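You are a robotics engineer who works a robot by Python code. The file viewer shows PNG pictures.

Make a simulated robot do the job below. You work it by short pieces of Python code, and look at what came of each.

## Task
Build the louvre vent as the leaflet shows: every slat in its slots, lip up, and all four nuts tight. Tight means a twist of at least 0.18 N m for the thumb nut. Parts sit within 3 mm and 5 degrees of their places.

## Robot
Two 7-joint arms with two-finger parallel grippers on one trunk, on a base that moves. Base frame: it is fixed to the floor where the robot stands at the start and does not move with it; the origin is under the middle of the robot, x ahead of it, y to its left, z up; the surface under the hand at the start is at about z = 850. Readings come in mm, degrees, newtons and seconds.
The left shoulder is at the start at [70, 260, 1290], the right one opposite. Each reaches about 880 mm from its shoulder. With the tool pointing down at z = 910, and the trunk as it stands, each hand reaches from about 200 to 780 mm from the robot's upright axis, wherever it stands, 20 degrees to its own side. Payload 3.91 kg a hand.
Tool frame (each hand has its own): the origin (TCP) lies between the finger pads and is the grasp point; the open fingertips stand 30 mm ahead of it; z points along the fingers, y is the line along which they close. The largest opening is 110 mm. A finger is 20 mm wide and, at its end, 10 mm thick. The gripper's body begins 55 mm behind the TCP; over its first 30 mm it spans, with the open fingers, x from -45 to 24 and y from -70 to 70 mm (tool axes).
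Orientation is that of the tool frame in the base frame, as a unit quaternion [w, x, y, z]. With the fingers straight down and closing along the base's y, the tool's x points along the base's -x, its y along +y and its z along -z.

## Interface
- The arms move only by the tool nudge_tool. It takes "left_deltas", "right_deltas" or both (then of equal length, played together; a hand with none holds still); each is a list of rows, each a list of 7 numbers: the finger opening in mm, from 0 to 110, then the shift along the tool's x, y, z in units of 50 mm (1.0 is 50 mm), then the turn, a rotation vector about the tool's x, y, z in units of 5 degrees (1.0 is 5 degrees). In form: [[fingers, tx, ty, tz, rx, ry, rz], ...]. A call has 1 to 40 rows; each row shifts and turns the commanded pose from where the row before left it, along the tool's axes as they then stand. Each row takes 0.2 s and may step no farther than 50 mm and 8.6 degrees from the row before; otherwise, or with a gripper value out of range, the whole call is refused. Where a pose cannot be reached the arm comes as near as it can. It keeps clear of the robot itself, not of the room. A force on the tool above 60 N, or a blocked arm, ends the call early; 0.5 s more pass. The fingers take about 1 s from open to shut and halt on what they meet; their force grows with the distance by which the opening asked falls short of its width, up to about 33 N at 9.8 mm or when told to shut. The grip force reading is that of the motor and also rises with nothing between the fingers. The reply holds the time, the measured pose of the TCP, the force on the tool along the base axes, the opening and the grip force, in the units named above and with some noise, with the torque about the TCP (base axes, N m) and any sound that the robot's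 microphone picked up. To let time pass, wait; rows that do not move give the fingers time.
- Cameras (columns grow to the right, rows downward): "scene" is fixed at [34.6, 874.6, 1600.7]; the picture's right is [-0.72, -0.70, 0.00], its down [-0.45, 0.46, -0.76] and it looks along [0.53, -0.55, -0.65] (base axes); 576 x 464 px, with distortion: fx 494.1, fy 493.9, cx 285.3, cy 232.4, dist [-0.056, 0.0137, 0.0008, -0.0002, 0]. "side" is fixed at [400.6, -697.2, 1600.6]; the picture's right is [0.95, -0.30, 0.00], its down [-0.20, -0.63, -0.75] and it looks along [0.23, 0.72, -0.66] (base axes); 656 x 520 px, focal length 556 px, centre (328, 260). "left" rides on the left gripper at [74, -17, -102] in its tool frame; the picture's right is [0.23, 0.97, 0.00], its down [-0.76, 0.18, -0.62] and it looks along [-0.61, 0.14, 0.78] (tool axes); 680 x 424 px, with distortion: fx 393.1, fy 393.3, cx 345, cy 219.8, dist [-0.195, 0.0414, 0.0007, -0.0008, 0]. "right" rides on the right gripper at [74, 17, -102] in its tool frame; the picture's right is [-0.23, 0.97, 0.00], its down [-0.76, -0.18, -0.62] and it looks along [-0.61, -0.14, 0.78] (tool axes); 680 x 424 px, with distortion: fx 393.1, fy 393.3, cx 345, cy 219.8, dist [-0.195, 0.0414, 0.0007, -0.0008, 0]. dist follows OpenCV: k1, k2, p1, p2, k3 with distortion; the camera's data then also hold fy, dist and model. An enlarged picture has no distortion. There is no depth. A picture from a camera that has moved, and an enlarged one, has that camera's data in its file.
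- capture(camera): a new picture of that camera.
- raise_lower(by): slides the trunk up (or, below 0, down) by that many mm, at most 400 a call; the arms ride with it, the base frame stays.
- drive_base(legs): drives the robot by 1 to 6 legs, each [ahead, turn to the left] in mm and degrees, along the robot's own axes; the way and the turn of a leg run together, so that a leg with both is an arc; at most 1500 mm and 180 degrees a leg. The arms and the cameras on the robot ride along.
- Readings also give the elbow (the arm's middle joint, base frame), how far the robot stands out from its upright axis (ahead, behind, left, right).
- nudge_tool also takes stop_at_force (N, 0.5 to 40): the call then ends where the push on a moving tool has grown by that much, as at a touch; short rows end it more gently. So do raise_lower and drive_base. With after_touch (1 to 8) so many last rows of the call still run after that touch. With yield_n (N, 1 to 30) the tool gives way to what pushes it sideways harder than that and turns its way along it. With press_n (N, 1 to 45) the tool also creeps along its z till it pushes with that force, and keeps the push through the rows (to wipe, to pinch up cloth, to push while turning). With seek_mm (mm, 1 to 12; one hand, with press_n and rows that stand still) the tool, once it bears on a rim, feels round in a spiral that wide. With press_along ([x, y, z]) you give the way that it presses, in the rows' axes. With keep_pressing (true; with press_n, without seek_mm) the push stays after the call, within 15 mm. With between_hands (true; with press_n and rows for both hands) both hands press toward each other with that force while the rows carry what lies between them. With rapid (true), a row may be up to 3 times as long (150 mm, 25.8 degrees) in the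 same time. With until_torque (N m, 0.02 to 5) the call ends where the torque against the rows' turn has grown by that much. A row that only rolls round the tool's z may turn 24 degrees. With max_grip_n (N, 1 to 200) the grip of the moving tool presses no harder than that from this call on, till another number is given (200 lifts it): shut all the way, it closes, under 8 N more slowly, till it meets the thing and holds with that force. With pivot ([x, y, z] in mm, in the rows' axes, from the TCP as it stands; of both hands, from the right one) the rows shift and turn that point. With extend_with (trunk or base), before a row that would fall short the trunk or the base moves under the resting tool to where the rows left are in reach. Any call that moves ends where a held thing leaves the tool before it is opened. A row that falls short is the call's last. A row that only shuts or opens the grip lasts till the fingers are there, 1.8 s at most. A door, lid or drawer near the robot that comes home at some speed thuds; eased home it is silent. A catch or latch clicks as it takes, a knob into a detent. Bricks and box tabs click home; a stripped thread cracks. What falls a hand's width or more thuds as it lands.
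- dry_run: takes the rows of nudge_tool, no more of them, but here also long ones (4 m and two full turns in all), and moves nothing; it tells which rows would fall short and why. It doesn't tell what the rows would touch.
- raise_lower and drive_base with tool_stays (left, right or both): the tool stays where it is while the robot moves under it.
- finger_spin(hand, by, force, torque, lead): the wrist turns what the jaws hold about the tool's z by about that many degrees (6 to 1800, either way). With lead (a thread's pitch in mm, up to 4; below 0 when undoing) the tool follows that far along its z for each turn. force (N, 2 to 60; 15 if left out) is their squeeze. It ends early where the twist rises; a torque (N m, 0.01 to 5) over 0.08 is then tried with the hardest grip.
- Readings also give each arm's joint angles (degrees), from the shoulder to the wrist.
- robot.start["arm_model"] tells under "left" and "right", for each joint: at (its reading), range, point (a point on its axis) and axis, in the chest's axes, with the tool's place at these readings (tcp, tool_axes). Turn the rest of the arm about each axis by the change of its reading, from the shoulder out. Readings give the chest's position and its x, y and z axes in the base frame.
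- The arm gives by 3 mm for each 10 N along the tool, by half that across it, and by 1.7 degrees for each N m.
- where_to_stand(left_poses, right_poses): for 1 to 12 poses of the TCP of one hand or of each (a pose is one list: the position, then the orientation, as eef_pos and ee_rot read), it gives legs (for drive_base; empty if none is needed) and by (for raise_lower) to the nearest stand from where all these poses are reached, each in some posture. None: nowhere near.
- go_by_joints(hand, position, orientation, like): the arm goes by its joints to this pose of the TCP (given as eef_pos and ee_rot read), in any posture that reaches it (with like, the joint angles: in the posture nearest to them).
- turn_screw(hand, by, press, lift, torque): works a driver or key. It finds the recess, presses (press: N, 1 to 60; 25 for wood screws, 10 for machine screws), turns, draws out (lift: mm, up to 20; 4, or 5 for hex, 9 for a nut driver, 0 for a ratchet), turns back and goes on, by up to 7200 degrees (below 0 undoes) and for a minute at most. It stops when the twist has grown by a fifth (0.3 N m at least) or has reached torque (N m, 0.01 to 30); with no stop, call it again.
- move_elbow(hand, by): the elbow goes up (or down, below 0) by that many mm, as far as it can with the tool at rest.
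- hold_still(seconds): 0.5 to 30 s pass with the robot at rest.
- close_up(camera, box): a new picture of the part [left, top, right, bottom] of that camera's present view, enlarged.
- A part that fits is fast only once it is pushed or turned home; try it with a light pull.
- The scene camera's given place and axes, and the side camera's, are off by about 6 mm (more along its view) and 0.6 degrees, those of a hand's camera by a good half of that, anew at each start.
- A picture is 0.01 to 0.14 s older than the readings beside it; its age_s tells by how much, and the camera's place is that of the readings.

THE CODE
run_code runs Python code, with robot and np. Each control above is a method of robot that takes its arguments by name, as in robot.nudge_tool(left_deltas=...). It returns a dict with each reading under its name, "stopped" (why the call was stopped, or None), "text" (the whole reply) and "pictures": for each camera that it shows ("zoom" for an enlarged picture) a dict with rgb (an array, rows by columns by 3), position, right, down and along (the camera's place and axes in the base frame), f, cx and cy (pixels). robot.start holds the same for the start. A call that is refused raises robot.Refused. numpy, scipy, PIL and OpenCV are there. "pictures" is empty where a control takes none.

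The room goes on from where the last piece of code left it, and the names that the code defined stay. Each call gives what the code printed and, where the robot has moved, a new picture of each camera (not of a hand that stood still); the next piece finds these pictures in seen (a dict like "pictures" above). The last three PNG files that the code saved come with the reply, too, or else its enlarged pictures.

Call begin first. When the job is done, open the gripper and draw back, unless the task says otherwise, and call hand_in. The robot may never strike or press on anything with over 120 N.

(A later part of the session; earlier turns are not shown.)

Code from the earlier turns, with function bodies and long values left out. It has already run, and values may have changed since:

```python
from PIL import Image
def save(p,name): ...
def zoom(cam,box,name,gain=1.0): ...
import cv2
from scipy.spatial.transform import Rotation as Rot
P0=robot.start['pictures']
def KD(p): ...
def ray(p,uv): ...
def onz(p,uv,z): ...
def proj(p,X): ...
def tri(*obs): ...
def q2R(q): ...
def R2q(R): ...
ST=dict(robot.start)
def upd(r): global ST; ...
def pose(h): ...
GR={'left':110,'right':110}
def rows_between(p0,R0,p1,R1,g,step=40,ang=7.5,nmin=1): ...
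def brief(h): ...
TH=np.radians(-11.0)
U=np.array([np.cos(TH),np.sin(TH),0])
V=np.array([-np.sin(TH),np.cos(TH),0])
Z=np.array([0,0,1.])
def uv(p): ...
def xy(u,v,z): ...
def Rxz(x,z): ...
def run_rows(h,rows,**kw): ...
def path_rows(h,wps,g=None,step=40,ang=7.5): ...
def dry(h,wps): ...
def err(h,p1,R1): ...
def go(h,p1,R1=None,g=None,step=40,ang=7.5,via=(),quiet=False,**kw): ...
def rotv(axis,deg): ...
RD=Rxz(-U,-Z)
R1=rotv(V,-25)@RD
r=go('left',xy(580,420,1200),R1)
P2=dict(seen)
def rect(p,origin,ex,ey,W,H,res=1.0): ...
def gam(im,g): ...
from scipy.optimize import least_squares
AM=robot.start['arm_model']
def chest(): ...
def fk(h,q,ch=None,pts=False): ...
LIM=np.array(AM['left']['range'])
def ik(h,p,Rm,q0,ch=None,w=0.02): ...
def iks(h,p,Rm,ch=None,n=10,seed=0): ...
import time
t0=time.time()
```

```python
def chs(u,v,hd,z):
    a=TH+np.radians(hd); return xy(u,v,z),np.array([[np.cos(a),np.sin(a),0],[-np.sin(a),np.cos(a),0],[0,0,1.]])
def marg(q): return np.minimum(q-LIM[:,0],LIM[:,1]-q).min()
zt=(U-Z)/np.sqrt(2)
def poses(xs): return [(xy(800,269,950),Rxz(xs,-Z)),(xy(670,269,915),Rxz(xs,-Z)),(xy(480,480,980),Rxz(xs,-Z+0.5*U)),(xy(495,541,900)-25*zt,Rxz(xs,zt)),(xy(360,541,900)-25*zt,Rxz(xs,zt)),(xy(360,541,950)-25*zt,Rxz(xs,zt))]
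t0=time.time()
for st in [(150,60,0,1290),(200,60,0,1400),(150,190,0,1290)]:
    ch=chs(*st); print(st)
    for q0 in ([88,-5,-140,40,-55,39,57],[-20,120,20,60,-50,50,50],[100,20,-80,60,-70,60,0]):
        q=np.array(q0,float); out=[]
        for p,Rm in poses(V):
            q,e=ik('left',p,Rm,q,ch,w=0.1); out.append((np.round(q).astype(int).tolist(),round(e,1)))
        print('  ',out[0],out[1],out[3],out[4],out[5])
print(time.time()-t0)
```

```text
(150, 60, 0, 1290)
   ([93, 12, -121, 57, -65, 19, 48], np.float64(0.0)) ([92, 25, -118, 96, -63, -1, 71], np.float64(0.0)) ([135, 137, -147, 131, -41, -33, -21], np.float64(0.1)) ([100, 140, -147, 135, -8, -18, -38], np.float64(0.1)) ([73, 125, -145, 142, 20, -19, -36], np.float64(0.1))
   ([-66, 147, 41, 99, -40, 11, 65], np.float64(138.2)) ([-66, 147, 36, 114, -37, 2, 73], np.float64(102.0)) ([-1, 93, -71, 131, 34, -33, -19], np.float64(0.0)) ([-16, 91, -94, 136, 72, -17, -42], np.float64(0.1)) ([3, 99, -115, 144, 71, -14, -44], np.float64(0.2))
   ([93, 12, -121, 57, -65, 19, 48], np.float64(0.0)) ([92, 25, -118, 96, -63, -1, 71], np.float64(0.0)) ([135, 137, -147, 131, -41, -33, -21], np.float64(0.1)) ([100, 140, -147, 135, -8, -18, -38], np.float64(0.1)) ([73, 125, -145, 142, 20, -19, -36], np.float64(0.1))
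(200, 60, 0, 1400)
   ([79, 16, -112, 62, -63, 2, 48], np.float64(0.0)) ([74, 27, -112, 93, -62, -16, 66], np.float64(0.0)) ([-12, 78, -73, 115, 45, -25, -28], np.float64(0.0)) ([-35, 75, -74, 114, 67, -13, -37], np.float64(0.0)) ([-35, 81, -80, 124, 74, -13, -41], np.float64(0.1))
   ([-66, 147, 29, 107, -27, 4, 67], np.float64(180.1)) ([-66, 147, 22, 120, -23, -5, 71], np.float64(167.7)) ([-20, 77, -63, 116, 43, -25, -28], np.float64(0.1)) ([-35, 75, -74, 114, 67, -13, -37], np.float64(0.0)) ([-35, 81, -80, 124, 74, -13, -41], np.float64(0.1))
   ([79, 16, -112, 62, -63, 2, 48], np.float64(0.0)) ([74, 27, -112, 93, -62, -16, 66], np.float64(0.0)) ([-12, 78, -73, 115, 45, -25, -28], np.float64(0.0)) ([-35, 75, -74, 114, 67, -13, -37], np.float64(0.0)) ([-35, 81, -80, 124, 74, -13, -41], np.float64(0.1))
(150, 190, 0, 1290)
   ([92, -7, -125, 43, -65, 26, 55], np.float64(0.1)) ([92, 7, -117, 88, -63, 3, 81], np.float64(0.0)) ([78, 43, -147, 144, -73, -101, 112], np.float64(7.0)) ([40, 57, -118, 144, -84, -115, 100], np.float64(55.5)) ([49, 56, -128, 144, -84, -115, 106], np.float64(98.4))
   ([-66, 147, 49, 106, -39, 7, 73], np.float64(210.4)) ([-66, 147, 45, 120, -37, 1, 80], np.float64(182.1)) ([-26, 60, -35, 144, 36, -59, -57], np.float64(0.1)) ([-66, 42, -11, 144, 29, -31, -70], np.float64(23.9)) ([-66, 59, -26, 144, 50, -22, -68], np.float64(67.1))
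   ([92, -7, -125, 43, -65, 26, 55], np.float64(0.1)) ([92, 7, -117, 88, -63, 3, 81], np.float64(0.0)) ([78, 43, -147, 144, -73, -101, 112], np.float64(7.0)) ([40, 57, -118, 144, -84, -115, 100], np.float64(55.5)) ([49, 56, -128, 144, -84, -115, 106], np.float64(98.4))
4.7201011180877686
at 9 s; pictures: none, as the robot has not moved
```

```python
r=upd(robot.raise_lower(by=110)); 
r=upd(robot.drive_base(legs=[[-100,0]])); print(ST['robot x, y, heading'],ST['chest position'])
p=xy(480,450,1150);Rm=Rxz(V,-Z)
q,e=ik('left',p,Rm,np.array([74,27,-112,93,-62,-16,66.]),w=0.1); print(q,e)
try:
    r=upd(robot.go_by_joints(hand='left',position=list(p),orientation=R2q(Rm),like=list(q))); print(r['text'])
except robot.Refused as ex: print('refused',ex)
```

```text
[48.7, 182.3, -11.3] [50.5, 182.3, 1399.3]
[ 112.84   36.21 -121.99  119.05  -65.62    7.41   79.68] 0.018634971164262017
time: 20.1
left_eef_pos: [557.5, 349.8, 1149.8]
left_ee_rot: [0.001, 0.772, 0.635, -0.001]
left_contact_force: [-0.1, -0.5, 0.1]
left_moment: [0.02, -0.01, 0.01]
left_gripper_width: 109.9
left_finger_force: 0.0
left_joint angles: [112.0, 36.4, -121.2, 118.6, -66.1, 7.1, 79.1]
left_elbow: [504.8, 562.9, 1505.6]
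right_eef_pos: [345.2, 71.3, 1321.4]
right_ee_rot: [0.0, 0.099, 0.995, 0.001]
right_contact_force: [0.1, -0.3, 0.0]
right_moment: [0.0, 0.01, 0.0]
right_gripper_width: 109.8
right_finger_force: 0.0
right_joint angles: [117.3, 7.2, -74.4, 132.7, -83.7, 32.3, -138.9]
right_elbow: [388.8, -168.5, 1580.6]
trunk travel left (down, up): [-910.0, 30.0]
robot x, y, heading: [48.8, 182.2, -11.3]
stands out: [536.0, 284.0, 541.0, 357.0]
chest position: [47.7, 183.0, 1401.2]
chest axes: [[0.9804, -0.1972, 0.0], [0.1972, 0.9804, -0.0001], [0.0001, 0.0001, 1.0]]
at 20 s; pictures: scene, right, left, side
```

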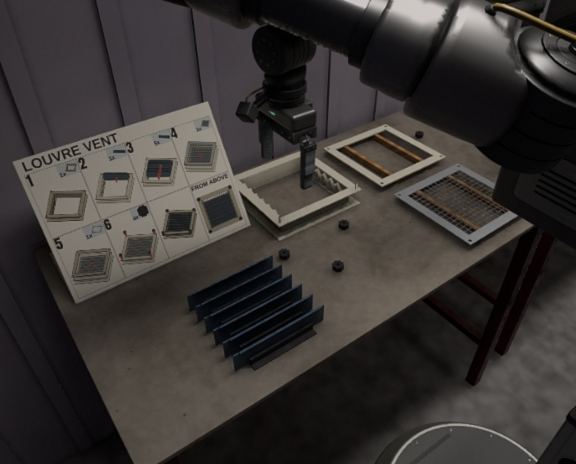

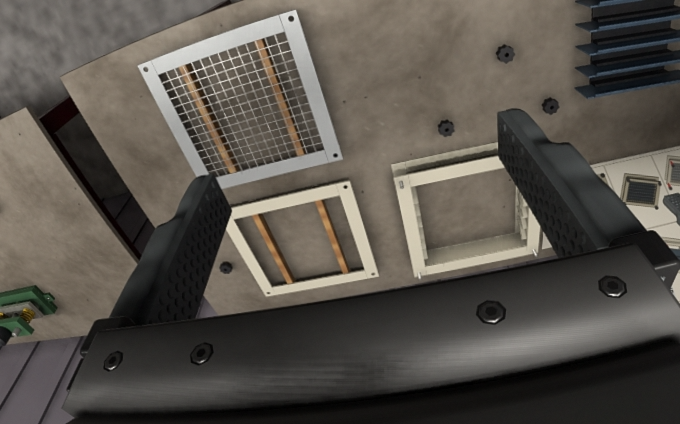

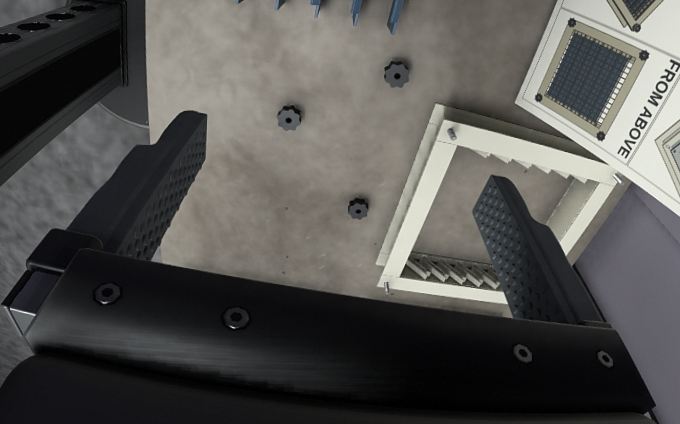

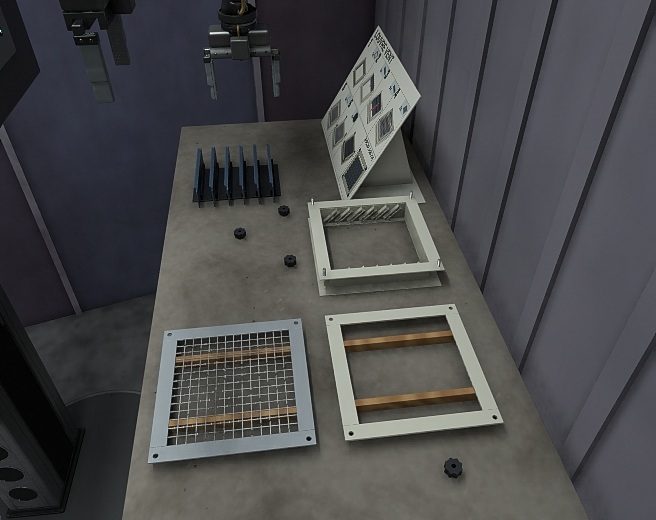

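```python
P3=dict(seen)
r=upd(robot.drive_base(legs=[[0,-29.5],[216,0],[0,29.8]])); print(r['text'])
b=ST['robot x, y, heading'];print(uv(np.array([b[0],b[1],0])))
```

```text
time: 25.4
left_eef_pos: [720.7, 210.2, 1149.1]
left_ee_rot: [0.001, 0.771, 0.637, -0.002]
left_contact_force: [-0.3, 0.6, -0.7]
left_moment: [0.01, 0.01, 0.02]
left_gripper_width: 109.9
left_finger_force: 0.0
left_joint angles: [111.8, 36.3, -121.0, 118.3, -66.2, 7.3, 79.0]
left_elbow: [664.1, 424.3, 1503.2]
right_eef_pos: [509.3, -69.3, 1321.4]
right_ee_rot: [0.0, 0.097, 0.995, 0.0]
right_contact_force: [0.0, -0.3, 0.1]
right_moment: [0.04, 0.0, -0.01]
right_gripper_width: 109.8
right_finger_force: 0.0
right_joint angles: [117.2, 7.2, -74.5, 132.7, -83.7, 32.2, -138.9]
right_elbow: [555.3, -309.1, 1579.8]
trunk travel left (down, up): [-911.0, 29.0]
robot x, y, heading: [217.1, 41.5, -11.3]
stands out: [537.0, 284.0, 541.0, 357.0]
chest position: [211.7, 40.3, 1399.9]
chest axes: [[0.9815, -0.1917, -0.0001], [0.1917, 0.9815, 0.0002], [0.0, -0.0002, 1.0]]
[205.19  82.16   0.  ]
at 25 s; pictures: scene, right, left, side
```

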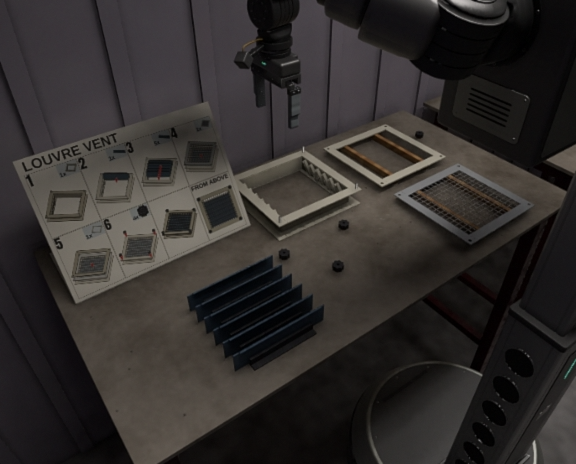

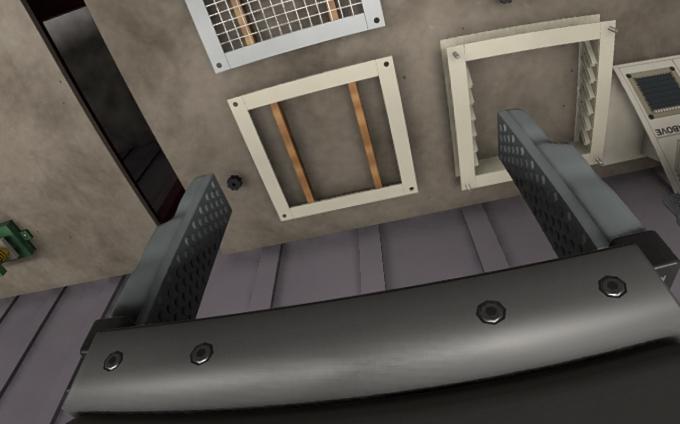

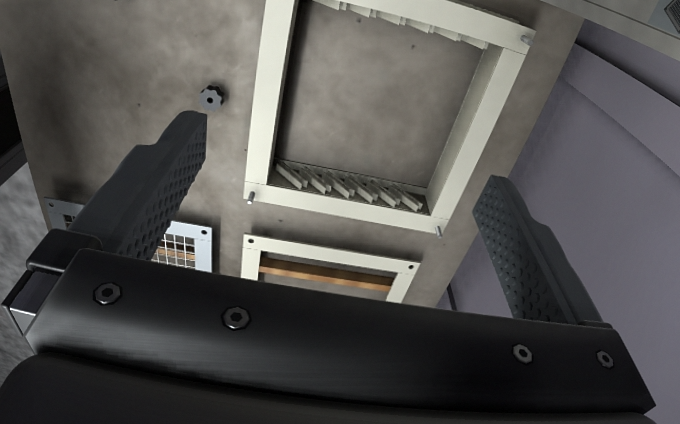

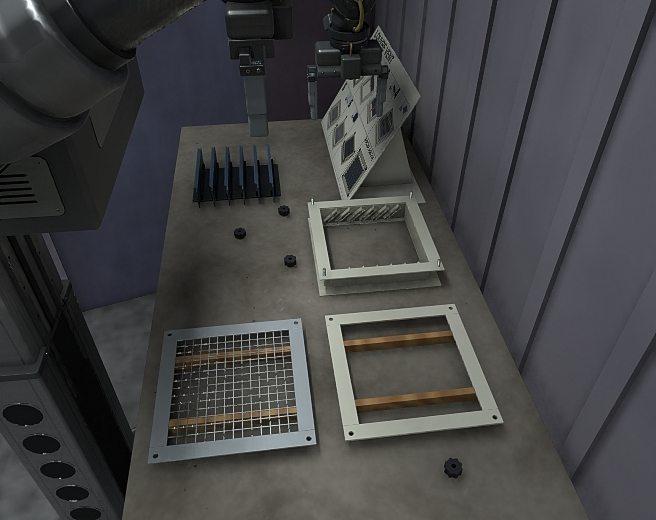

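```python
def go_checked(h,p1,R1=None,via=(),**kw):
    if R1 is None: R1=pose(h)[1]
    rows=path_rows(h,list(via)+[(p1,R1)],step=45,ang=8)
    if len(rows)>40: rows=path_rows(h,list(via)+[(p1,R1)],step=150,ang=25)
    t=robot.dry_run(**{h+'_deltas':rows})['text']
    if 'short' in t and 'would fall short' in t:
        print('NOT MOVED:',t); return None
    return go(h,p1,R1,via=via,**kw)
RV=Rxz(V,-Z)
dry('left',[(xy(715,220,1000),RV)])
go_checked('left',xy(715,220,1000),RV)
for i in range(5):
    r=upd(robot.hold_still(seconds=0.5)); c=robot.capture(camera='left')['pictures']['left']
    print(ST['left_eef_pos'],ST['left_ee_rot'],c['position'],np.round(c['along'],4).tolist())
print(robot.capture(camera='left').keys())
```

```text
DRY every row is in reach
left uv [ 715.6   221.92 1000.6 ] err [-0.96 -1.77 -0.6 ] [ 0.23 -0.1  -0.13] F [0.1 0.1 0.7] w 109.9 j [  90.   14. -122.   92.  -58.   -0.   78.]
[744.9, 81.0, 1000.5] [0.001, 0.771, 0.637, -0.002] [ 740.3  155.8 1102.2] [0.0258, -0.6247, -0.7804]
[745.0, 80.9, 1000.4] [0.001, 0.771, 0.637, -0.002] [ 740.4  155.7 1102.1] [0.0257, -0.6247, -0.7805]
[745.0, 81.0, 1000.4] [0.001, 0.771, 0.637, -0.002] [ 740.4  155.8 1102.1] [0.0257, -0.6247, -0.7805]
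[745.0, 81.0, 1000.4] [0.001, 0.771, 0.637, -0.002] [ 740.4  155.8 1102.1] [0.0258, -0.6247, -0.7804]
[745.0, 81.0, 1000.4] [0.001, 0.771, 0.637, -0.002] [ 740.4  155.9 1102.1] [0.0258, -0.6247, -0.7804]
dict_keys(['stopped', 'text', 'taken', 'pictures'])
at 30 s; pictures: scene, left, side
```

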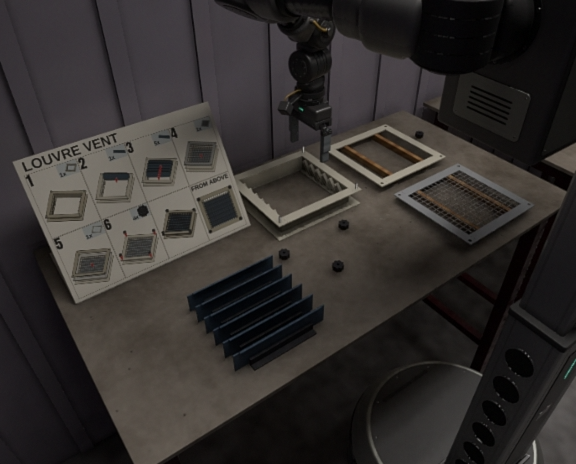

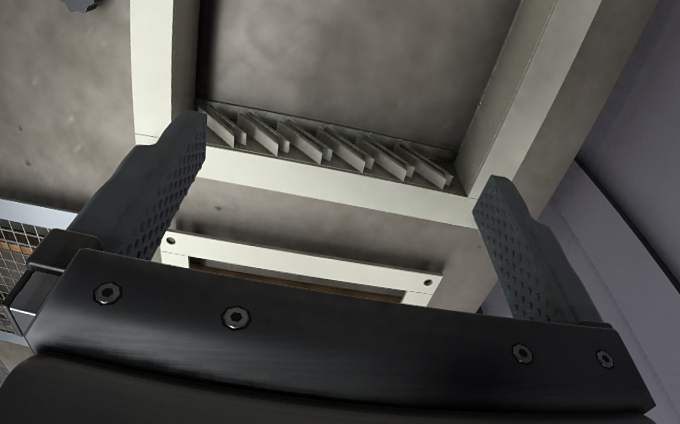

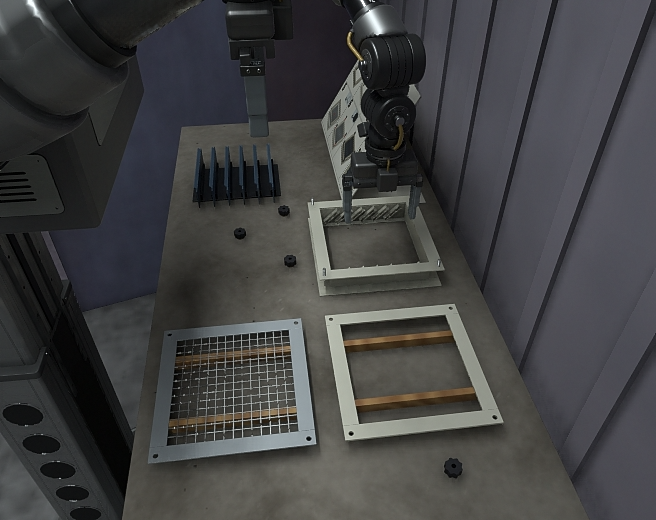

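```python
A1=zoom('left',[190,85,330,175],'a.png',1.2)
A2=zoom('left',[345,120,485,210],'b.png',1.2)
print({k:v for k,v in A2.items() if k!='rgb'},A2['rgb'].shape)
```

```text
{'position': array([ 740.4,  155.9, 1102.1]), 'right': array([1.  , 0.04, 0.  ]), 'down': array([ 0.03, -0.78,  0.63]), 'along': array([ 0.03, -0.62, -0.78]), 'f': 1768.0, 'cx': 12.0, 'cy': 467.2, 'age_s': 0.104} (423, 680, 3)
at 30 s; pictures: a.png, b.png
```

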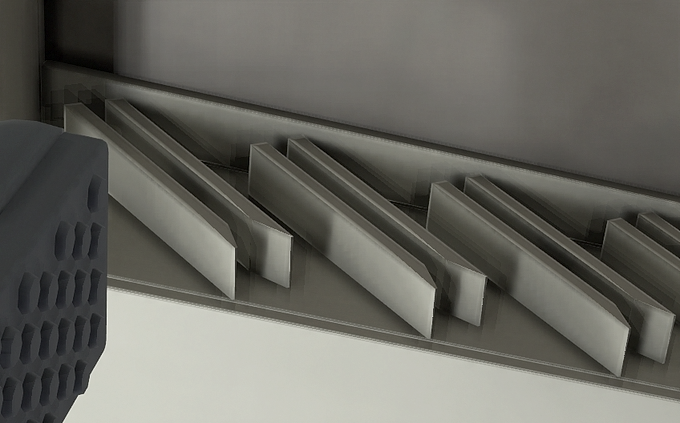

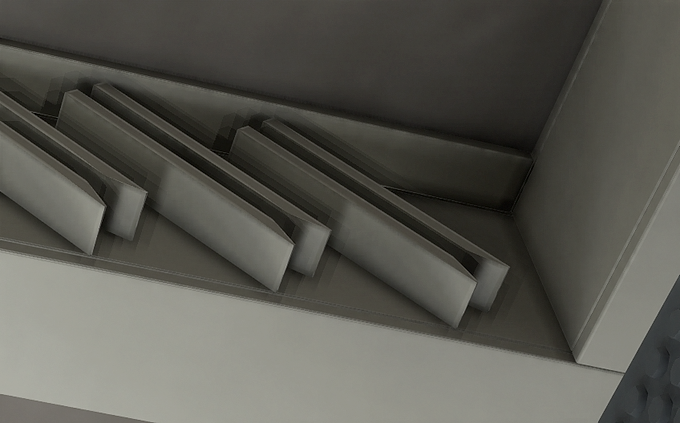

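```python
def camM(p): return np.c_[p['right'],p['down'],p['along']]
def orth(M):
    u_,s_,vt=np.linalg.svd(M); return u_@vt
# nominal mount
def mount_from(p,pos,Rm): return Rm.T@(np.array(p['position'])-pos),orth(Rm.T@camM(p))
ms=[mount_from(P0['left'],np.array(robot.start['left_eef_pos']),q2R(robot.start['left_ee_rot'])),mount_from(A2,*pose('left'))]
for m in ms: print(m[0],np.round(m[1].T,4).tolist())
mr=mount_from(P0['right'],np.array(robot.start['right_eef_pos']),q2R(robot.start['right_ee_rot'])); print(mr[0],np.round(mr[1].T,4).tolist())
MT={'left':(np.mean([m[0] for m in ms],0),orth(ms[0][1]+ms[1][1])),'right':mr}
Rr=seen['right'] if 'right' in seen else robot.capture(camera='right')['pictures']['right']
for nm,px in (('c_nl',(386,64)),('c_nr',(235,104)),('c_fl',(412,188)),('c_fr',(284,216)),('m_fl',(377,20)),('m_fr',(220,66)),('n4',(234,182))): print(nm,uv(onz(Rr,px,872 if nm!='n4' else 864)))
for nm,px in (('m_nl',(292,19)),('m_nr',(146,69)),('n1',(550,106)),('n2',(505,53)),('n3',(446,128))): print(nm,uv(onz(P3['right'],px,872 if nm[0]=='m' else 864)))
for nm,px in (('n1',(397,74)),('n2',(289,118)),('n3',(358,208))): print(nm,uv(onz(P3['left'],px,864)))
Lc=robot.capture(camera='left')['pictures']['left']
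for nm,px in (('c_nl',(171,241)),('c_fl',(428,282))): print(nm,uv(onz(Lc,px,872)))
```

```text
[  72.6   -16.9  -101.37] [[0.2268, 0.9739, -0.0025], [-0.7603, 0.1754, -0.6254], [-0.6087, 0.1438, 0.7803]]
[  72.24  -18.75 -102.  ] [[0.2282, 0.9736, -0.0026], [-0.7626, 0.1771, -0.6222], [-0.6053, 0.1439, 0.7829]]
[  74.5    17.7  -101.35] [[-0.2271, 0.9739, 0.0011], [-0.763, -0.1772, -0.6217], [-0.6053, -0.142, 0.7833]]
c_nl [607.71  65.51 872.  ]
c_nr [ 613.46 -162.7   872.  ]
c_fl [824.14  72.29 872.  ]
c_fr [ 832.11 -157.66  872.  ]
m_fl [545.55  64.92 872.  ]
m_fr [ 553.11 -162.57  872.  ]
n4 [ 747.6  -221.39  864.  ]
m_nl [329.08  64.03 872.  ]
m_nr [ 333.7 -164.8  872. ]
n1 [536.16 418.49 864.  ]
n2 [439.12 346.58 864.  ]
n3 [541.66 247.84 864.  ]
n1 [541.32 415.46 864.  ]
n2 [443.49 343.66 864.  ]
n3 [543.97 243.73 864.  ]
c_nl [606.45  60.77 872.  ]
c_fl [826.21  63.97 872.  ]
at 30 s; pictures: none, as the robot has not moved
```

```python
FE={'c_nl':xy(607,62,872),'c_nr':xy(613,-163,872),'c_fl':xy(826,66,872),'c_fr':xy(832,-158,872),'m_fl':xy(546,63,872),'m_fr':xy(553,-163,872),'m_nl':xy(329,62,872),'m_nr':xy(334,-165,872),
    'n1':xy(540,416,864),'n2':xy(442,344,864),'n3':xy(543,245,864),'n4':xy(748,-222,864)}
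def occluded(h,px):
    x,y=px
    if h=='right': x=690-x
    if not(25<x<655 and 18<y): return True
    poly=np.array([(0,424),(0,265),(120,135),(185,95),(222,105),(220,170),(180,245),(470,285),(458,200),(488,160),(530,175),(570,225),(680,340),(680,424)],np.float32)
    return cv2.pointPolygonTest(poly,(float(x),float(y)),False)>=0
def zoom_at(h,px,half=34):
    hx=max(half*680/424,57);hy=hx*424/680
    cx=np.clip(px[0],hx,680-hx);cy=np.clip(px[1],hy,424-hy)
    return robot.close_up(camera=h,box=[float(cx-hx),float(cy-hy),float(cx+hx),float(cy+hy)])['pictures']['zoom']
def dark_blob(p,X,dia,search=7):
    c=proj(p,X)[0]; d=np.linalg.norm(X-p['position']); sc=p['f']/((X-p['position'])@p['along'])
    g=cv2.GaussianBlur(p['rgb'].astype(np.float32).mean(2),(0,0),1.0)
    r=dia/2*sc
    lg=np.log(g+5)
    dog=cv2.GaussianBlur(lg,(0,0),r*0.55)-cv2.GaussianBlur(lg,(0,0),r*1.1)
    yy,xx=np.mgrid[:g.shape[0],:g.shape[1]]
    dog[(xx-c[0])**2+(yy-c[1])**2>(search*sc)**2]=9
    y0,x0=np.unravel_index(dog.argmin(),dog.shape)
    # radial edge search, rim = where brightness reaches the plate's
    pts=[]
    for a in np.linspace(0,2*np.pi,48,endpoint=False):
        rr=np.arange(0,1.9*r,0.25)
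        v=cv2.remap(g,(x0+rr*np.cos(a)).astype(np.float32)[None],(y0+rr*np.sin(a)).astype(np.float32)[None],cv2.INTER_LINEAR)[0]
        dv=np.gradient(v); dv[rr<0.35*r]=0
        cand=np.where(dv>0.55*dv.max())[0]
        if len(cand)==0: continue
        k=cand[-1]
        while k>0 and dv[k-1]>dv[k]: k-=1
        pts.append((x0+rr[k]*np.cos(a),y0+rr[k]*np.sin(a)))
    pts=np.array(pts,np.float32)
    keep=np.ones(len(pts),bool)
    for it in range(4):
        (ex,ey),(a1,a2),an=cv2.fitEllipse(pts[keep]); t=np.radians(an)
        q=(pts-[ex,ey])@np.array([[np.cos(t),-np.sin(t)],[np.sin(t),np.cos(t)]])
        res=np.abs(np.hypot(q[:,0]/(a1/2),q[:,1]/(a2/2))-1)*r
        keep=res<max(0.7,np.percentile(res,75))
    return np.array([ex,ey]),max(a1,a2)/sc,float(np.median(res)),((ex,ey),(a1,a2),an)
OBS=[];VIEWS=[]
def observe(h,names=None):
    upd(robot.hold_still(seconds=0.5))
    c=robot.capture(camera=h)['pictures'][h]; vi=len(VIEWS)
    VIEWS.append(dict(h=h,cam=c,pose=pose(h),q=ST[h+'_joint angles']))
    tiles=[]
    for nm in (names or FE):
        X=FE[nm]; dd=X-c['position']
        if dd@c['along']<0.6*np.linalg.norm(dd) or np.linalg.norm(dd)>520: continue
        px=proj(c,X)[0]
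        if occluded(h,px): continue
        z=zoom_at(h,px)
        try: b,dia,res,el=dark_blob(z,X,7 if nm[0]!='n' else 5.5)
        except Exception as ex: continue
        zz={k:v for k,v in z.items() if k!='rgb'}
        OBS.append(dict(h=h,v=vi,nm=nm,cam=zz,px=b,dia=dia,res=res))
        im=gam(z['rgb'],1.4).copy(); cv2.ellipse(im,el,(255,0,0),1)
        t=cv2.getRectSubPix(im,(110,110),(float(b[0]),float(b[1]))); cv2.putText(t,f'{len(OBS)-1}{nm}',(1,12),0,0.4,(255,255,0),1); tiles.append(t)
    return tiles
def sheet(tiles,name,n=8):
    while len(tiles)%n: tiles=tiles+[np.zeros_like(tiles[0])]
    Image.fromarray(np.vstack([np.hstack(tiles[i:i+n]) for i in range(0,len(tiles),n)])).save(name)
def viewpose(h,T,Rm,dist,px=(345,130)):
    t,M=MT[h]; d=np.array([(px[0]-345)/393,(px[1]-219.8)/393,1]);d/=np.linalg.norm(d)
    return T-Rm@(t+M@d*dist)
TL=observe('left')
T=xy(570,130,870)
for yaw,tx,dist in ((0,0,300),(40,0,280),(80,0,300),(-35,0,260)):
    Rm=rotv(Z,yaw)@RV
    p=viewpose('left',T,Rm,dist)
    if go_checked('left',p,Rm) is not None: TL+=observe('left')
sheet(TL,'a.png')
for v in VIEWS: print(mount_from(v['cam'],*v['pose'])[0])
```

```text
left uv [ 554.99  183.98 1039.5 ] err [ 2.54 -0.26 -0.91] [-0.29  0.35  0.12] F [ 0.3  0.4 -0.8] w 109.9 j [  93.    9. -118.  126.  -66.  -14.  114.]
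left uv [ 534.38  158.48 1019.9 ] err [-1.79  0.21  0.67] [ 0.04 -0.16  0.08] F [-0.1 -0.1  0.3] w 109.9 j [  89.    4. -118.  124.  -67.  -16.  158.]
NOT MOVED: left hand would fall short: row 3, 4, 5, 6 (row 3: joint 5, 7 at its end (1 is at the shoulder); short by 7.0 mm and 7.0 degrees; the last pose is in reach with the trunk moved by -250.0 mm; with extend_with the robot looks for a place from which the rows are in reach)
left uv [ 583.92  166.17 1002.6 ] err [ 0.43 -0.86 -0.05] [ 0.06  0.15 -0.2 ] F [-0.4  0.   0.2] w 109.9 j [  91.    6. -122.  116.  -60.  -13.   71.]
[  72.15  -18.73 -102.  ]
[  74.    -18.61 -102.19]
[  74.24  -17.69 -102.6 ]
[  73.63  -16.67 -102.46]
at 38 s; pictures: scene, left, side, a.png
```

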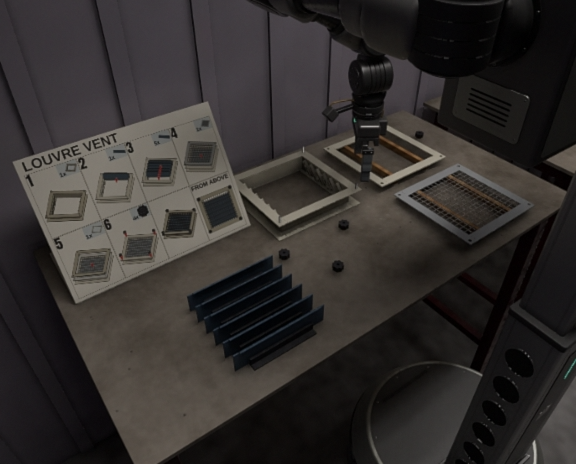

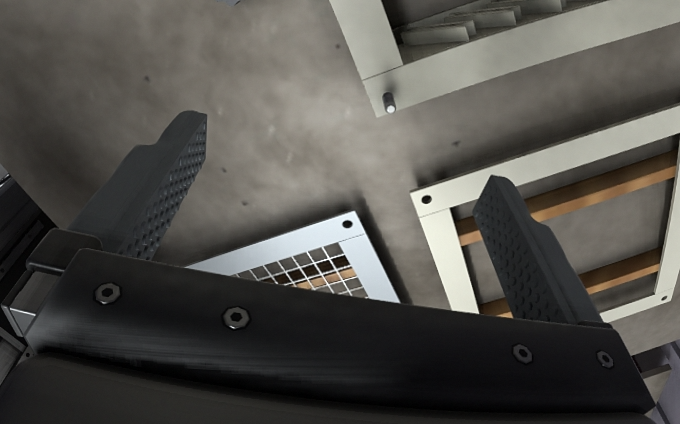

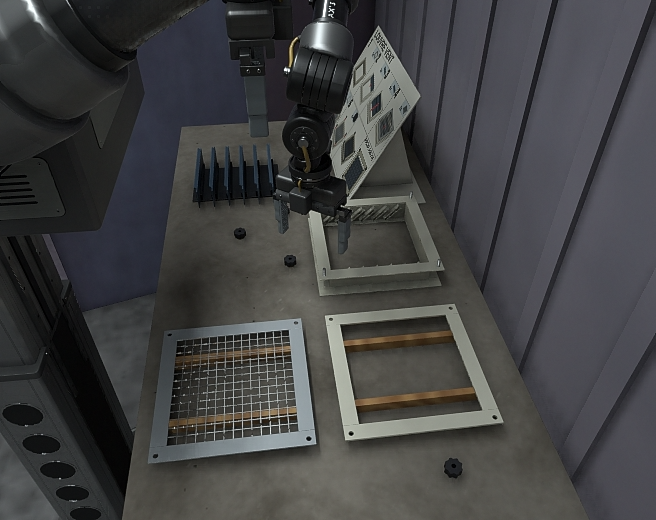

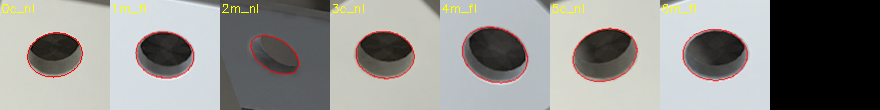

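```python
TL=[]
for Tn,yaw,tilt,dist,px in (((560,150,870),-90,0,330,(345,140)),((560,150,870),-135,0,300,(345,140)),((570,150,870),-180,0,280,(345,120)),((500,330,865),-180,0,280,(345,140)),((500,330,865),-120,15,280,(345,140)),((500,330,865),-60,20,300,(345,140)),((520,330,865),0,20,300,(345,140)),((560,190,865),0,10,380,(345,140))):
    Rm=rotv(Z,yaw)@RV@rotv([0,1,0],tilt)
    p=viewpose('left',xy(*Tn),Rm,dist,px)
    print(uv(p))
    if p[2]<960: continue
    if go_checked('left',p,Rm) is not None: TL+=observe('left')
sheet(TL,'a.png')
for v in VIEWS: print(mount_from(v['cam'],*v['pose'])[0])
```

```text
[ 633.87  167.12 1062.05]
left uv [ 634.05  166.13 1061.6 ] err [0.01 1.01 0.45] [0.01 0.11 0.14] F [-0.2  0.   0.1] w 109.9 j [ 102.    7. -124.  112.  -56.   -1.   12.]
[ 612.69  117.03 1035.35]
left uv [ 613.24  115.94 1034.4 ] err [-0.34  1.18  0.95] [-0.31 -0.09  0.31] F [-0.4  0.3  1. ] w 109.9 j [ 100.   -3. -126.  109.  -52.   -1.  -27.]
[ 579.07  110.18 1023.42]
left uv [ 577.11  110.04 1025.7 ] err [ 1.95 -0.24 -2.28] [0.02 0.16 0.12] F [-0.9 -0.6 -0.8] w 109.9 j [ 100.   -5. -126.  114.  -52.   -5.  -66.]
[ 511.83  278.3  1012.54]
left uv [ 514.56  279.82 1012.5 ] err [-2.97 -0.98  0.04] [0.09 0.07 0.36] F [-0.3 -0.7 -0.4] w 109.9 j [  90.   22. -128.  137.  -62.  -26.  -72.]
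[ 516.09  334.37 1020.9 ]
left uv [ 516.38  333.35 1019.  ] err [-0.09  1.05  1.9 ] [ 0.17 -0.34 -0.1 ] F [0.2 0.7 0.1] w 109.9 j [  96.   34. -145.  144.  -39.  -48.  -33.]
[ 493.34  342.26 1041.09]
NOT MOVED: left hand would fall short: row 1, 2, 3, 4, 5, 6, 7, 8 (row 1: joint 3, 4 at its end (1 is at the shoulder); short by 5.0 mm and 7.0 degrees; the last pose is in reach with the trunk moved by -450.0 mm; with extend_with the robot looks for a place from which the rows are in reach)
[ 506.05  330.36 1041.09]
NOT MOVED: left hand would fall short: row 1, 2, 3, 4, 5, 6, 7, 9 (row 1: joint 3, 4 at its end (1 is at the shoulder); short by 3.0 mm and 7.0 degrees; another posture of the arm reaches the last pose; with extend_with the robot looks for a place from which the rows are in reach)
[ 537.58  243.5  1114.64]
NOT MOVED: left hand would fall short: row 1, 2, 3, 4, 5, 6, 7, 8, 9, 10, 11, 12, 13, 14, 15 (row 1: joint 3, 4 at its end (1 is at the shoulder); short by 9.0 mm and 7.0 degrees; another posture of the arm reaches the last pose; with extend_with the robot looks for a place from which the rows are in reach)
[  72.15  -18.73 -102.  ]
[  74.    -18.61 -102.19]
[  74.24  -17.69 -102.6 ]
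[  73.63  -16.67 -102.46]
[  72.33  -18.91 -101.75]
[  73.8   -14.73 -103.44]
[  72.93  -16.11 -101.79]
[  73.37  -15.89 -101.58]
[  73.9   -17.43 -102.69]
at 52 s; pictures: scene, left, side, a.png
```

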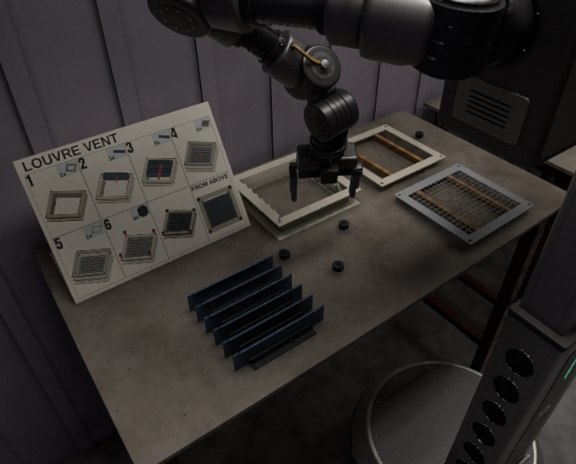

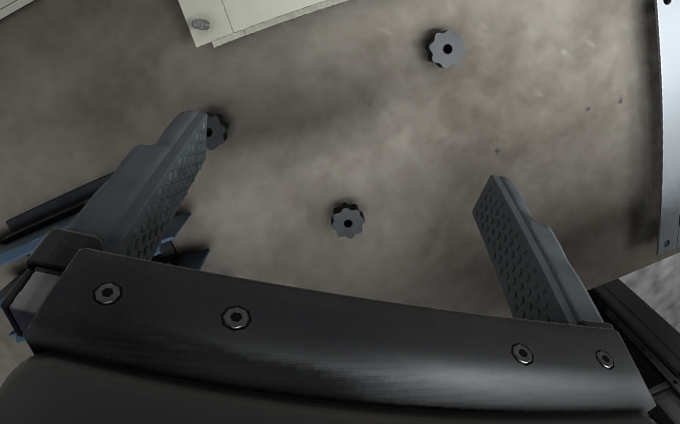

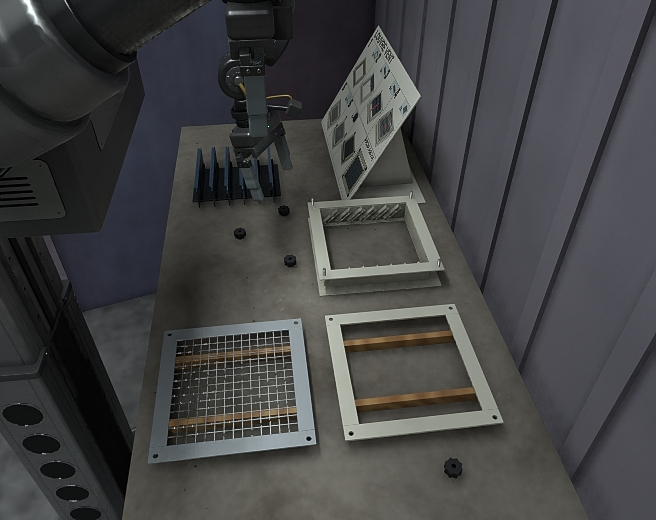

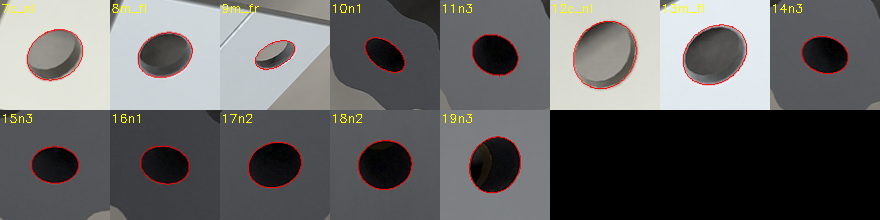

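```python
def corr_cam(c,x,pose_=None,h='left'):
    M=camM(c); o=np.array(c['position'],float)
    if pose_ is not None:
        t,Mm=MT[h]; o=pose_[0]+pose_[1]@t
    o=o+M@x[:3]; M=M@Rot.from_rotvec(np.radians(x[3:6])).as_matrix()
    d=dict(c); d['position']=o; d['right'],d['down'],d['along']=M.T
    return d
def calib(h,usepose=False,skip=(),verbose=True):
    ob=[o for i,o in enumerate(OBS) if o['h']==h and i not in skip]
    names=sorted({o['nm'] for o in ob if sum(k['nm']==o['nm'] for k in ob)>1}); ob=[o for o in ob if o['nm'] in names]
    def f(x):
        r=[]
        for o in ob:
            c=corr_cam(o['cam'],x,VIEWS[o['v']]['pose'] if usepose else None,h); X=x[6+3*names.index(o['nm']):][:3]
            r+=list((proj(c,X)[0]-o['px'])*((X-c['position'])@c['along'])/c['f'])
        return np.r_[r,x[:3]/3*0.2,x[3:6]/0.35*0.2]
    s=least_squares(f,np.r_[np.zeros(6),np.concatenate([FE[n] for n in names])])
    r=s.fun[:-6].reshape(-1,2)
    print('rms',np.sqrt((r**2).mean()),'x',s.x[:6],'sd',np.sqrt(np.diag(np.linalg.inv(s.jac.T@s.jac)))[:6]*0.2)
    if verbose:
        for o,rr in zip(ob,r): print(o['v'],o['nm'],rr,round(o['dia'],2),end=' | ')
        print()
        for i,n in enumerate(names): print(n,uv(s.x[6+3*i:9+3*i]))
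    return s.x[:6],{n:s.x[6+3*i:9+3*i] for i,n in enumerate(names)}
xa,Fa=calib('left'); xb,Fb=calib('left',True)
```

```text
rms 0.43960133964648507 x [-8.7   4.28 -4.98  0.66  1.11  0.37] sd [0.59 0.97 1.32 0.14 0.1  0.09]
1 c_nl [ 0.41 -0.17] 8.03 | 1 m_fl [0.33 0.08] 8.31 | 2 c_nl [-0.4  -0.03] 7.92 | 2 m_fl [-0.53 -0.37] 8.6 | 3 c_nl [-0.16 -0.44] 8.19 | 3 m_fl [-0.11 -0.1 ] 8.24 | 4 c_nl [ 1.01 -0.16] 8.57 | 4 m_fl [ 1.01 -0.03] 8.55 | 4 n1 [-0.28  0.13] 8.99 | 4 n3 [0.6 0.1] 7.32 | 5 c_nl [-0.15  0.76] 8.93 | 5 m_fl [-0.86  0.4 ] 9.11 | 5 n3 [-0.81  0.67] 7.12 | 6 n3 [-0.16 -0.64] 6.91 | 7 n1 [ 0.02 -0.37] 6.93 | 7 n2 [0.15 0.09] 7.0 | 8 n2 [-0.03 -0.17] 6.93 | 8 n3 [-0.07  0.27] 7.71 | 
c_nl [605.36  63.6  878.02]
m_fl [542.77  62.63 876.78]
n1 [539.77 416.69 870.59]
n2 [439.9  347.34 867.99]
n3 [542.76 244.79 870.  ]
rms 0.3541293749495724 x [ 1.27 -0.17  3.25  0.84 -0.3  -0.37] sd [0.55 0.96 1.32 0.14 0.1  0.09]
1 c_nl [ 0.21 -0.16] 8.03 | 1 m_fl [ 0.46 -0.36] 8.31 | 2 c_nl [-0.68  0.33] 7.92 | 2 m_fl [-0.5   0.13] 8.6 | 3 c_nl [ 0.36 -0.15] 8.19 | 3 m_fl [ 0.39 -0.2 ] 8.24 | 4 c_nl [-0.59 -0.17] 8.57 | 4 m_fl [-0.18  0.08] 8.55 | 4 n1 [ 0.23 -0.09] 8.99 | 4 n3 [-0.63 -0.48] 7.32 | 5 c_nl [0.23 0.16] 8.93 | 5 m_fl [0.29 0.36] 9.11 | 5 n3 [0.86 0.57] 7.12 | 6 n3 [-0.39 -0.27] 6.91 | 7 n1 [-0.04  0.3 ] 6.93 | 7 n2 [-0.19 -0.12] 7.0 | 8 n2 [0.03 0.23] 6.93 | 8 n3 [ 0.15 -0.13] 7.71 | 
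c_nl [606.4   65.07 871.9 ]
m_fl [545.22  64.11 871.07]
n1 [539.35 416.39 864.83]
n2 [442.67 344.31 864.71]
n3 [543.38 243.77 862.96]
at 52 s; pictures: none, as the robot has not moved
```

```python
for v in VIEWS:
    t,M=mount_from(v['cam'],*v['pose'])
    pf,Rf=fk('left',v['q'],chs(205.2,82.2,-0.3,1400))
    tf,Mf=mount_from(v['cam'],pf,Rf)
    Rm=v['pose'][1]
    print('base diff cam-pose',Rm@(t-[73.5,-17,-102]),'rot',np.degrees(Rot.from_matrix(Rm@M@MT['left'][1].T@Rm.T).as_rotvec()),'| cam-fk',Rf@(tf-[73.5,-17,-102]),'pose-fk',v['pose'][0]-pf, np.degrees(Rot.from_matrix(Rm@Rf.T).as_rotvec()))
for i in range(4):
    r=upd(robot.hold_still(seconds=3)); c=robot.capture(camera='left')['pictures']['left']
    print(ST['left_eef_pos'],ST['left_ee_rot'],c['position'],ST['chest position'],ST['right_eef_pos'],mount_from(c,*pose('left'))[0])
```

```text
base diff cam-pose [-1.95 -1.    0.  ] rot [0.12 0.   0.04] | cam-fk [-7.01  2.24  3.25] pose-fk [-4.85  3.17  3.3 ] [-0.04  0.02  0.18]
base diff cam-pose [-1.48  0.8   0.19] rot [ 0.04  0.12 -0.01] | cam-fk [-7.26  1.91  1.86] pose-fk [-5.55  1.07  1.71] [-0.03  0.09  0.3 ]
base diff cam-pose [-0.96  0.31  0.6 ] rot [ 0.04  0.13 -0.02] | cam-fk [-5.25  2.37  3.42] pose-fk [-4.14  2.01  2.91] [-0.1   0.01  0.16]
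base diff cam-pose [ 0.32 -0.14  0.46] rot [0.12 0.02 0.07] | cam-fk [-5.24  2.19 -0.33] pose-fk [-5.52  2.05 -0.63] [-0.04  0.16  0.3 ]
base diff cam-pose [-0.79  2.1  -0.25] rot [ 0.09 -0.02 -0.14] | cam-fk [-5.71  3.51 -0.77] pose-fk [-5.    1.23 -0.46] [0.1  0.05 0.27]
base diff cam-pose [-1.71 -1.52  1.45] rot [ 0.18 -0.22 -0.16] | cam-fk [-5.19  0.37 -0.94] pose-fk [-3.94  1.4  -2.39] [-0.06  0.05  0.4 ]
base diff cam-pose [-0.76  0.72 -0.21] rot [ 0.01 -0.16  0.07] | cam-fk [-5.81  1.99 -6.44] pose-fk [-5.49  1.13 -6.32] [-0.07  0.06  0.25]
base diff cam-pose [-1.06  0.35 -0.42] rot [-0.05 -0.14 -0.09] | cam-fk [-6.43  1.29  0.  ] pose-fk [-5.94  0.99  0.47] [0.03 0.06 0.36]
base diff cam-pose [0.44 0.19 0.77] rot [ 0.13 -0.11  0.  ] | cam-fk [-4.89  2.58 -1.99] pose-fk [-5.52  2.   -2.74] [-0.07  0.05  0.32]
[570.4, 228.5, 1019.0] [0.048, 0.929, -0.347, 0.118] [ 616.6  212.7 1137. ] [211.7, 41.5, 1396.8] [510.0, -67.5, 1321.2] [  73.61  -17.54 -102.87]
[570.4, 228.6, 1019.0] [0.048, 0.929, -0.347, 0.118] [ 616.6  212.7 1137. ] [211.7, 41.5, 1396.8] [510.0, -67.5, 1321.2] [  73.67  -17.46 -102.86]
[570.4, 228.6, 1019.0] [0.048, 0.929, -0.347, 0.118] [ 616.6  212.7 1137. ] [211.7, 41.5, 1396.8] [510.0, -67.5, 1321.2] [  73.67  -17.46 -102.86]
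[570.4, 228.6, 1019.0] [0.048, 0.929, -0.347, 0.118] [ 616.6  212.7 1137. ] [211.7, 41.5, 1396.8] [510.0, -67.5, 1321.2] [  73.67  -17.46 -102.86]
at 64 s; pictures: scene, side
```

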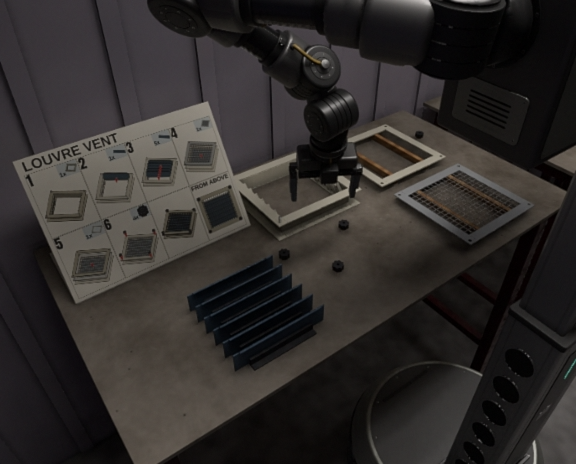

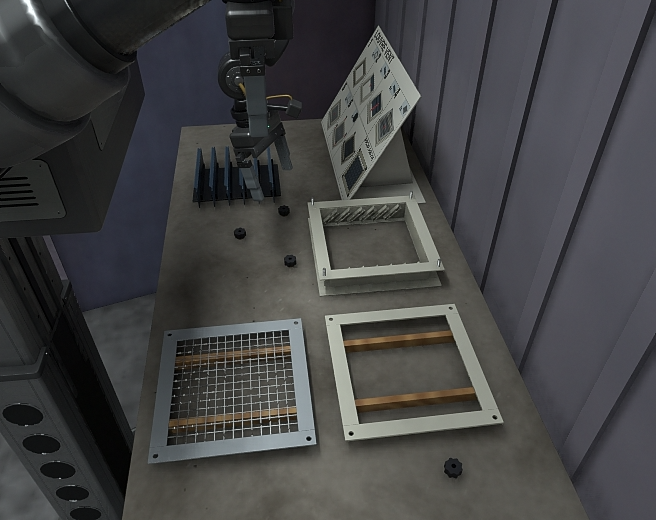

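```python
MT['left']=(np.array([73.5,-17.2,-102.]),MT['left'][1])
# mean nominal rotation from all views
MT['left']=(MT['left'][0],orth(sum(mount_from(v['cam'],*v['pose'])[1] for v in VIEWS)))
WB=[0.0,0.0]
def corr_cam(c,x,pose_=None,h='left'):
    M=camM(c); o=np.array(c['position'],float)
    if pose_ is not None:
        t,Mm=MT[h]; o=WB[0]*o+(1-WB[0])*(pose_[0]+pose_[1]@t)
        M=orth(WB[1]*M+(1-WB[1])*pose_[1]@Mm)
    o=o+M@x[:3]; M=M@Rot.from_rotvec(np.radians(x[3:6])).as_matrix()
    d=dict(c); d['position']=o; d['right'],d['down'],d['along']=M.T
    return d
for w in ((0,0),(0,1),(0.25,0),(0.25,0.5),(0.5,0.5),(0.5,0),(0.5,1),(0.75,0.5),(1,0),(1,1)):
    WB[:]=w; print(w,end=' '); calib('left',True,verbose=False)
```

```text
(0, 0) rms 0.33586872560023356 x [ 0.1  -1.55  1.71  0.33 -0.29 -0.2 ] sd [0.56 0.96 1.31 0.14 0.1  0.09]
(0, 1) rms 0.35393109016514196 x [ 0.44  0.27  4.    0.83 -0.3  -0.37] sd [0.55 0.96 1.32 0.14 0.1  0.09]
(0.25, 0) rms 0.3213200485883072 x [-2.12 -0.52 -0.57  0.29  0.06 -0.02] sd [0.57 0.96 1.31 0.14 0.1  0.09]
(0.25, 0.5) rms 0.26997021269297594 x [-1.93  0.33  0.66  0.54  0.05 -0.1 ] sd [0.56 0.97 1.31 0.14 0.1  0.09]
(0.5, 0.5) rms 0.2969314315586692 x [-4.2   1.34 -1.61  0.5   0.4   0.08] sd [0.57 0.97 1.31 0.14 0.1  0.09]
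(0.5, 0) rms 0.3732341941206763 x [-4.39  0.52 -2.89  0.25  0.41  0.16] sd [0.57 0.97 1.31 0.14 0.1  0.09]
(0.5, 1) rms 0.2594438695421969 x [-4.    2.21 -0.41  0.74  0.39  0.  ] sd [0.57 0.97 1.32 0.14 0.1  0.09]
(0.75, 0.5) rms 0.385953262216569 x [-6.52  2.36 -3.91  0.45  0.75  0.26] sd [0.58 0.97 1.31 0.14 0.1  0.09]
(1, 0) rms 0.5885811746466822 x [-9.13  2.64 -7.62  0.16  1.14  0.52] sd [0.59 0.97 1.31 0.13 0.1  0.08]
(1, 1) rms 0.43879336791471046 x [-8.68  4.21 -4.95  0.65  1.11  0.37] sd [0.59 0.97 1.32 0.14 0.1  0.09]
at 64 s; pictures: none, as the robot has not moved
```

```python
WB[:]=(0.4,0.6)
Rm=rotv(Z,-90)@RV
go_checked('left',xy(600,260,1030),Rm)
F110a=zoom('left',[130,90,250,200],'a.png',1.6)
F110b=zoom('left',[440,160,560,270],'b.png',1.6)
```

```text
left uv [ 600.08  260.69 1031.6 ] err [-0.21 -0.66 -1.6 ] [-0.17  0.59 -0.33] F [-0.7  0.3 -0.1] w 109.9 j [  98.   21. -127.  124.  -58.  -12.    8.]
at 66 s; pictures: scene, left, side, a.png, b.png
```

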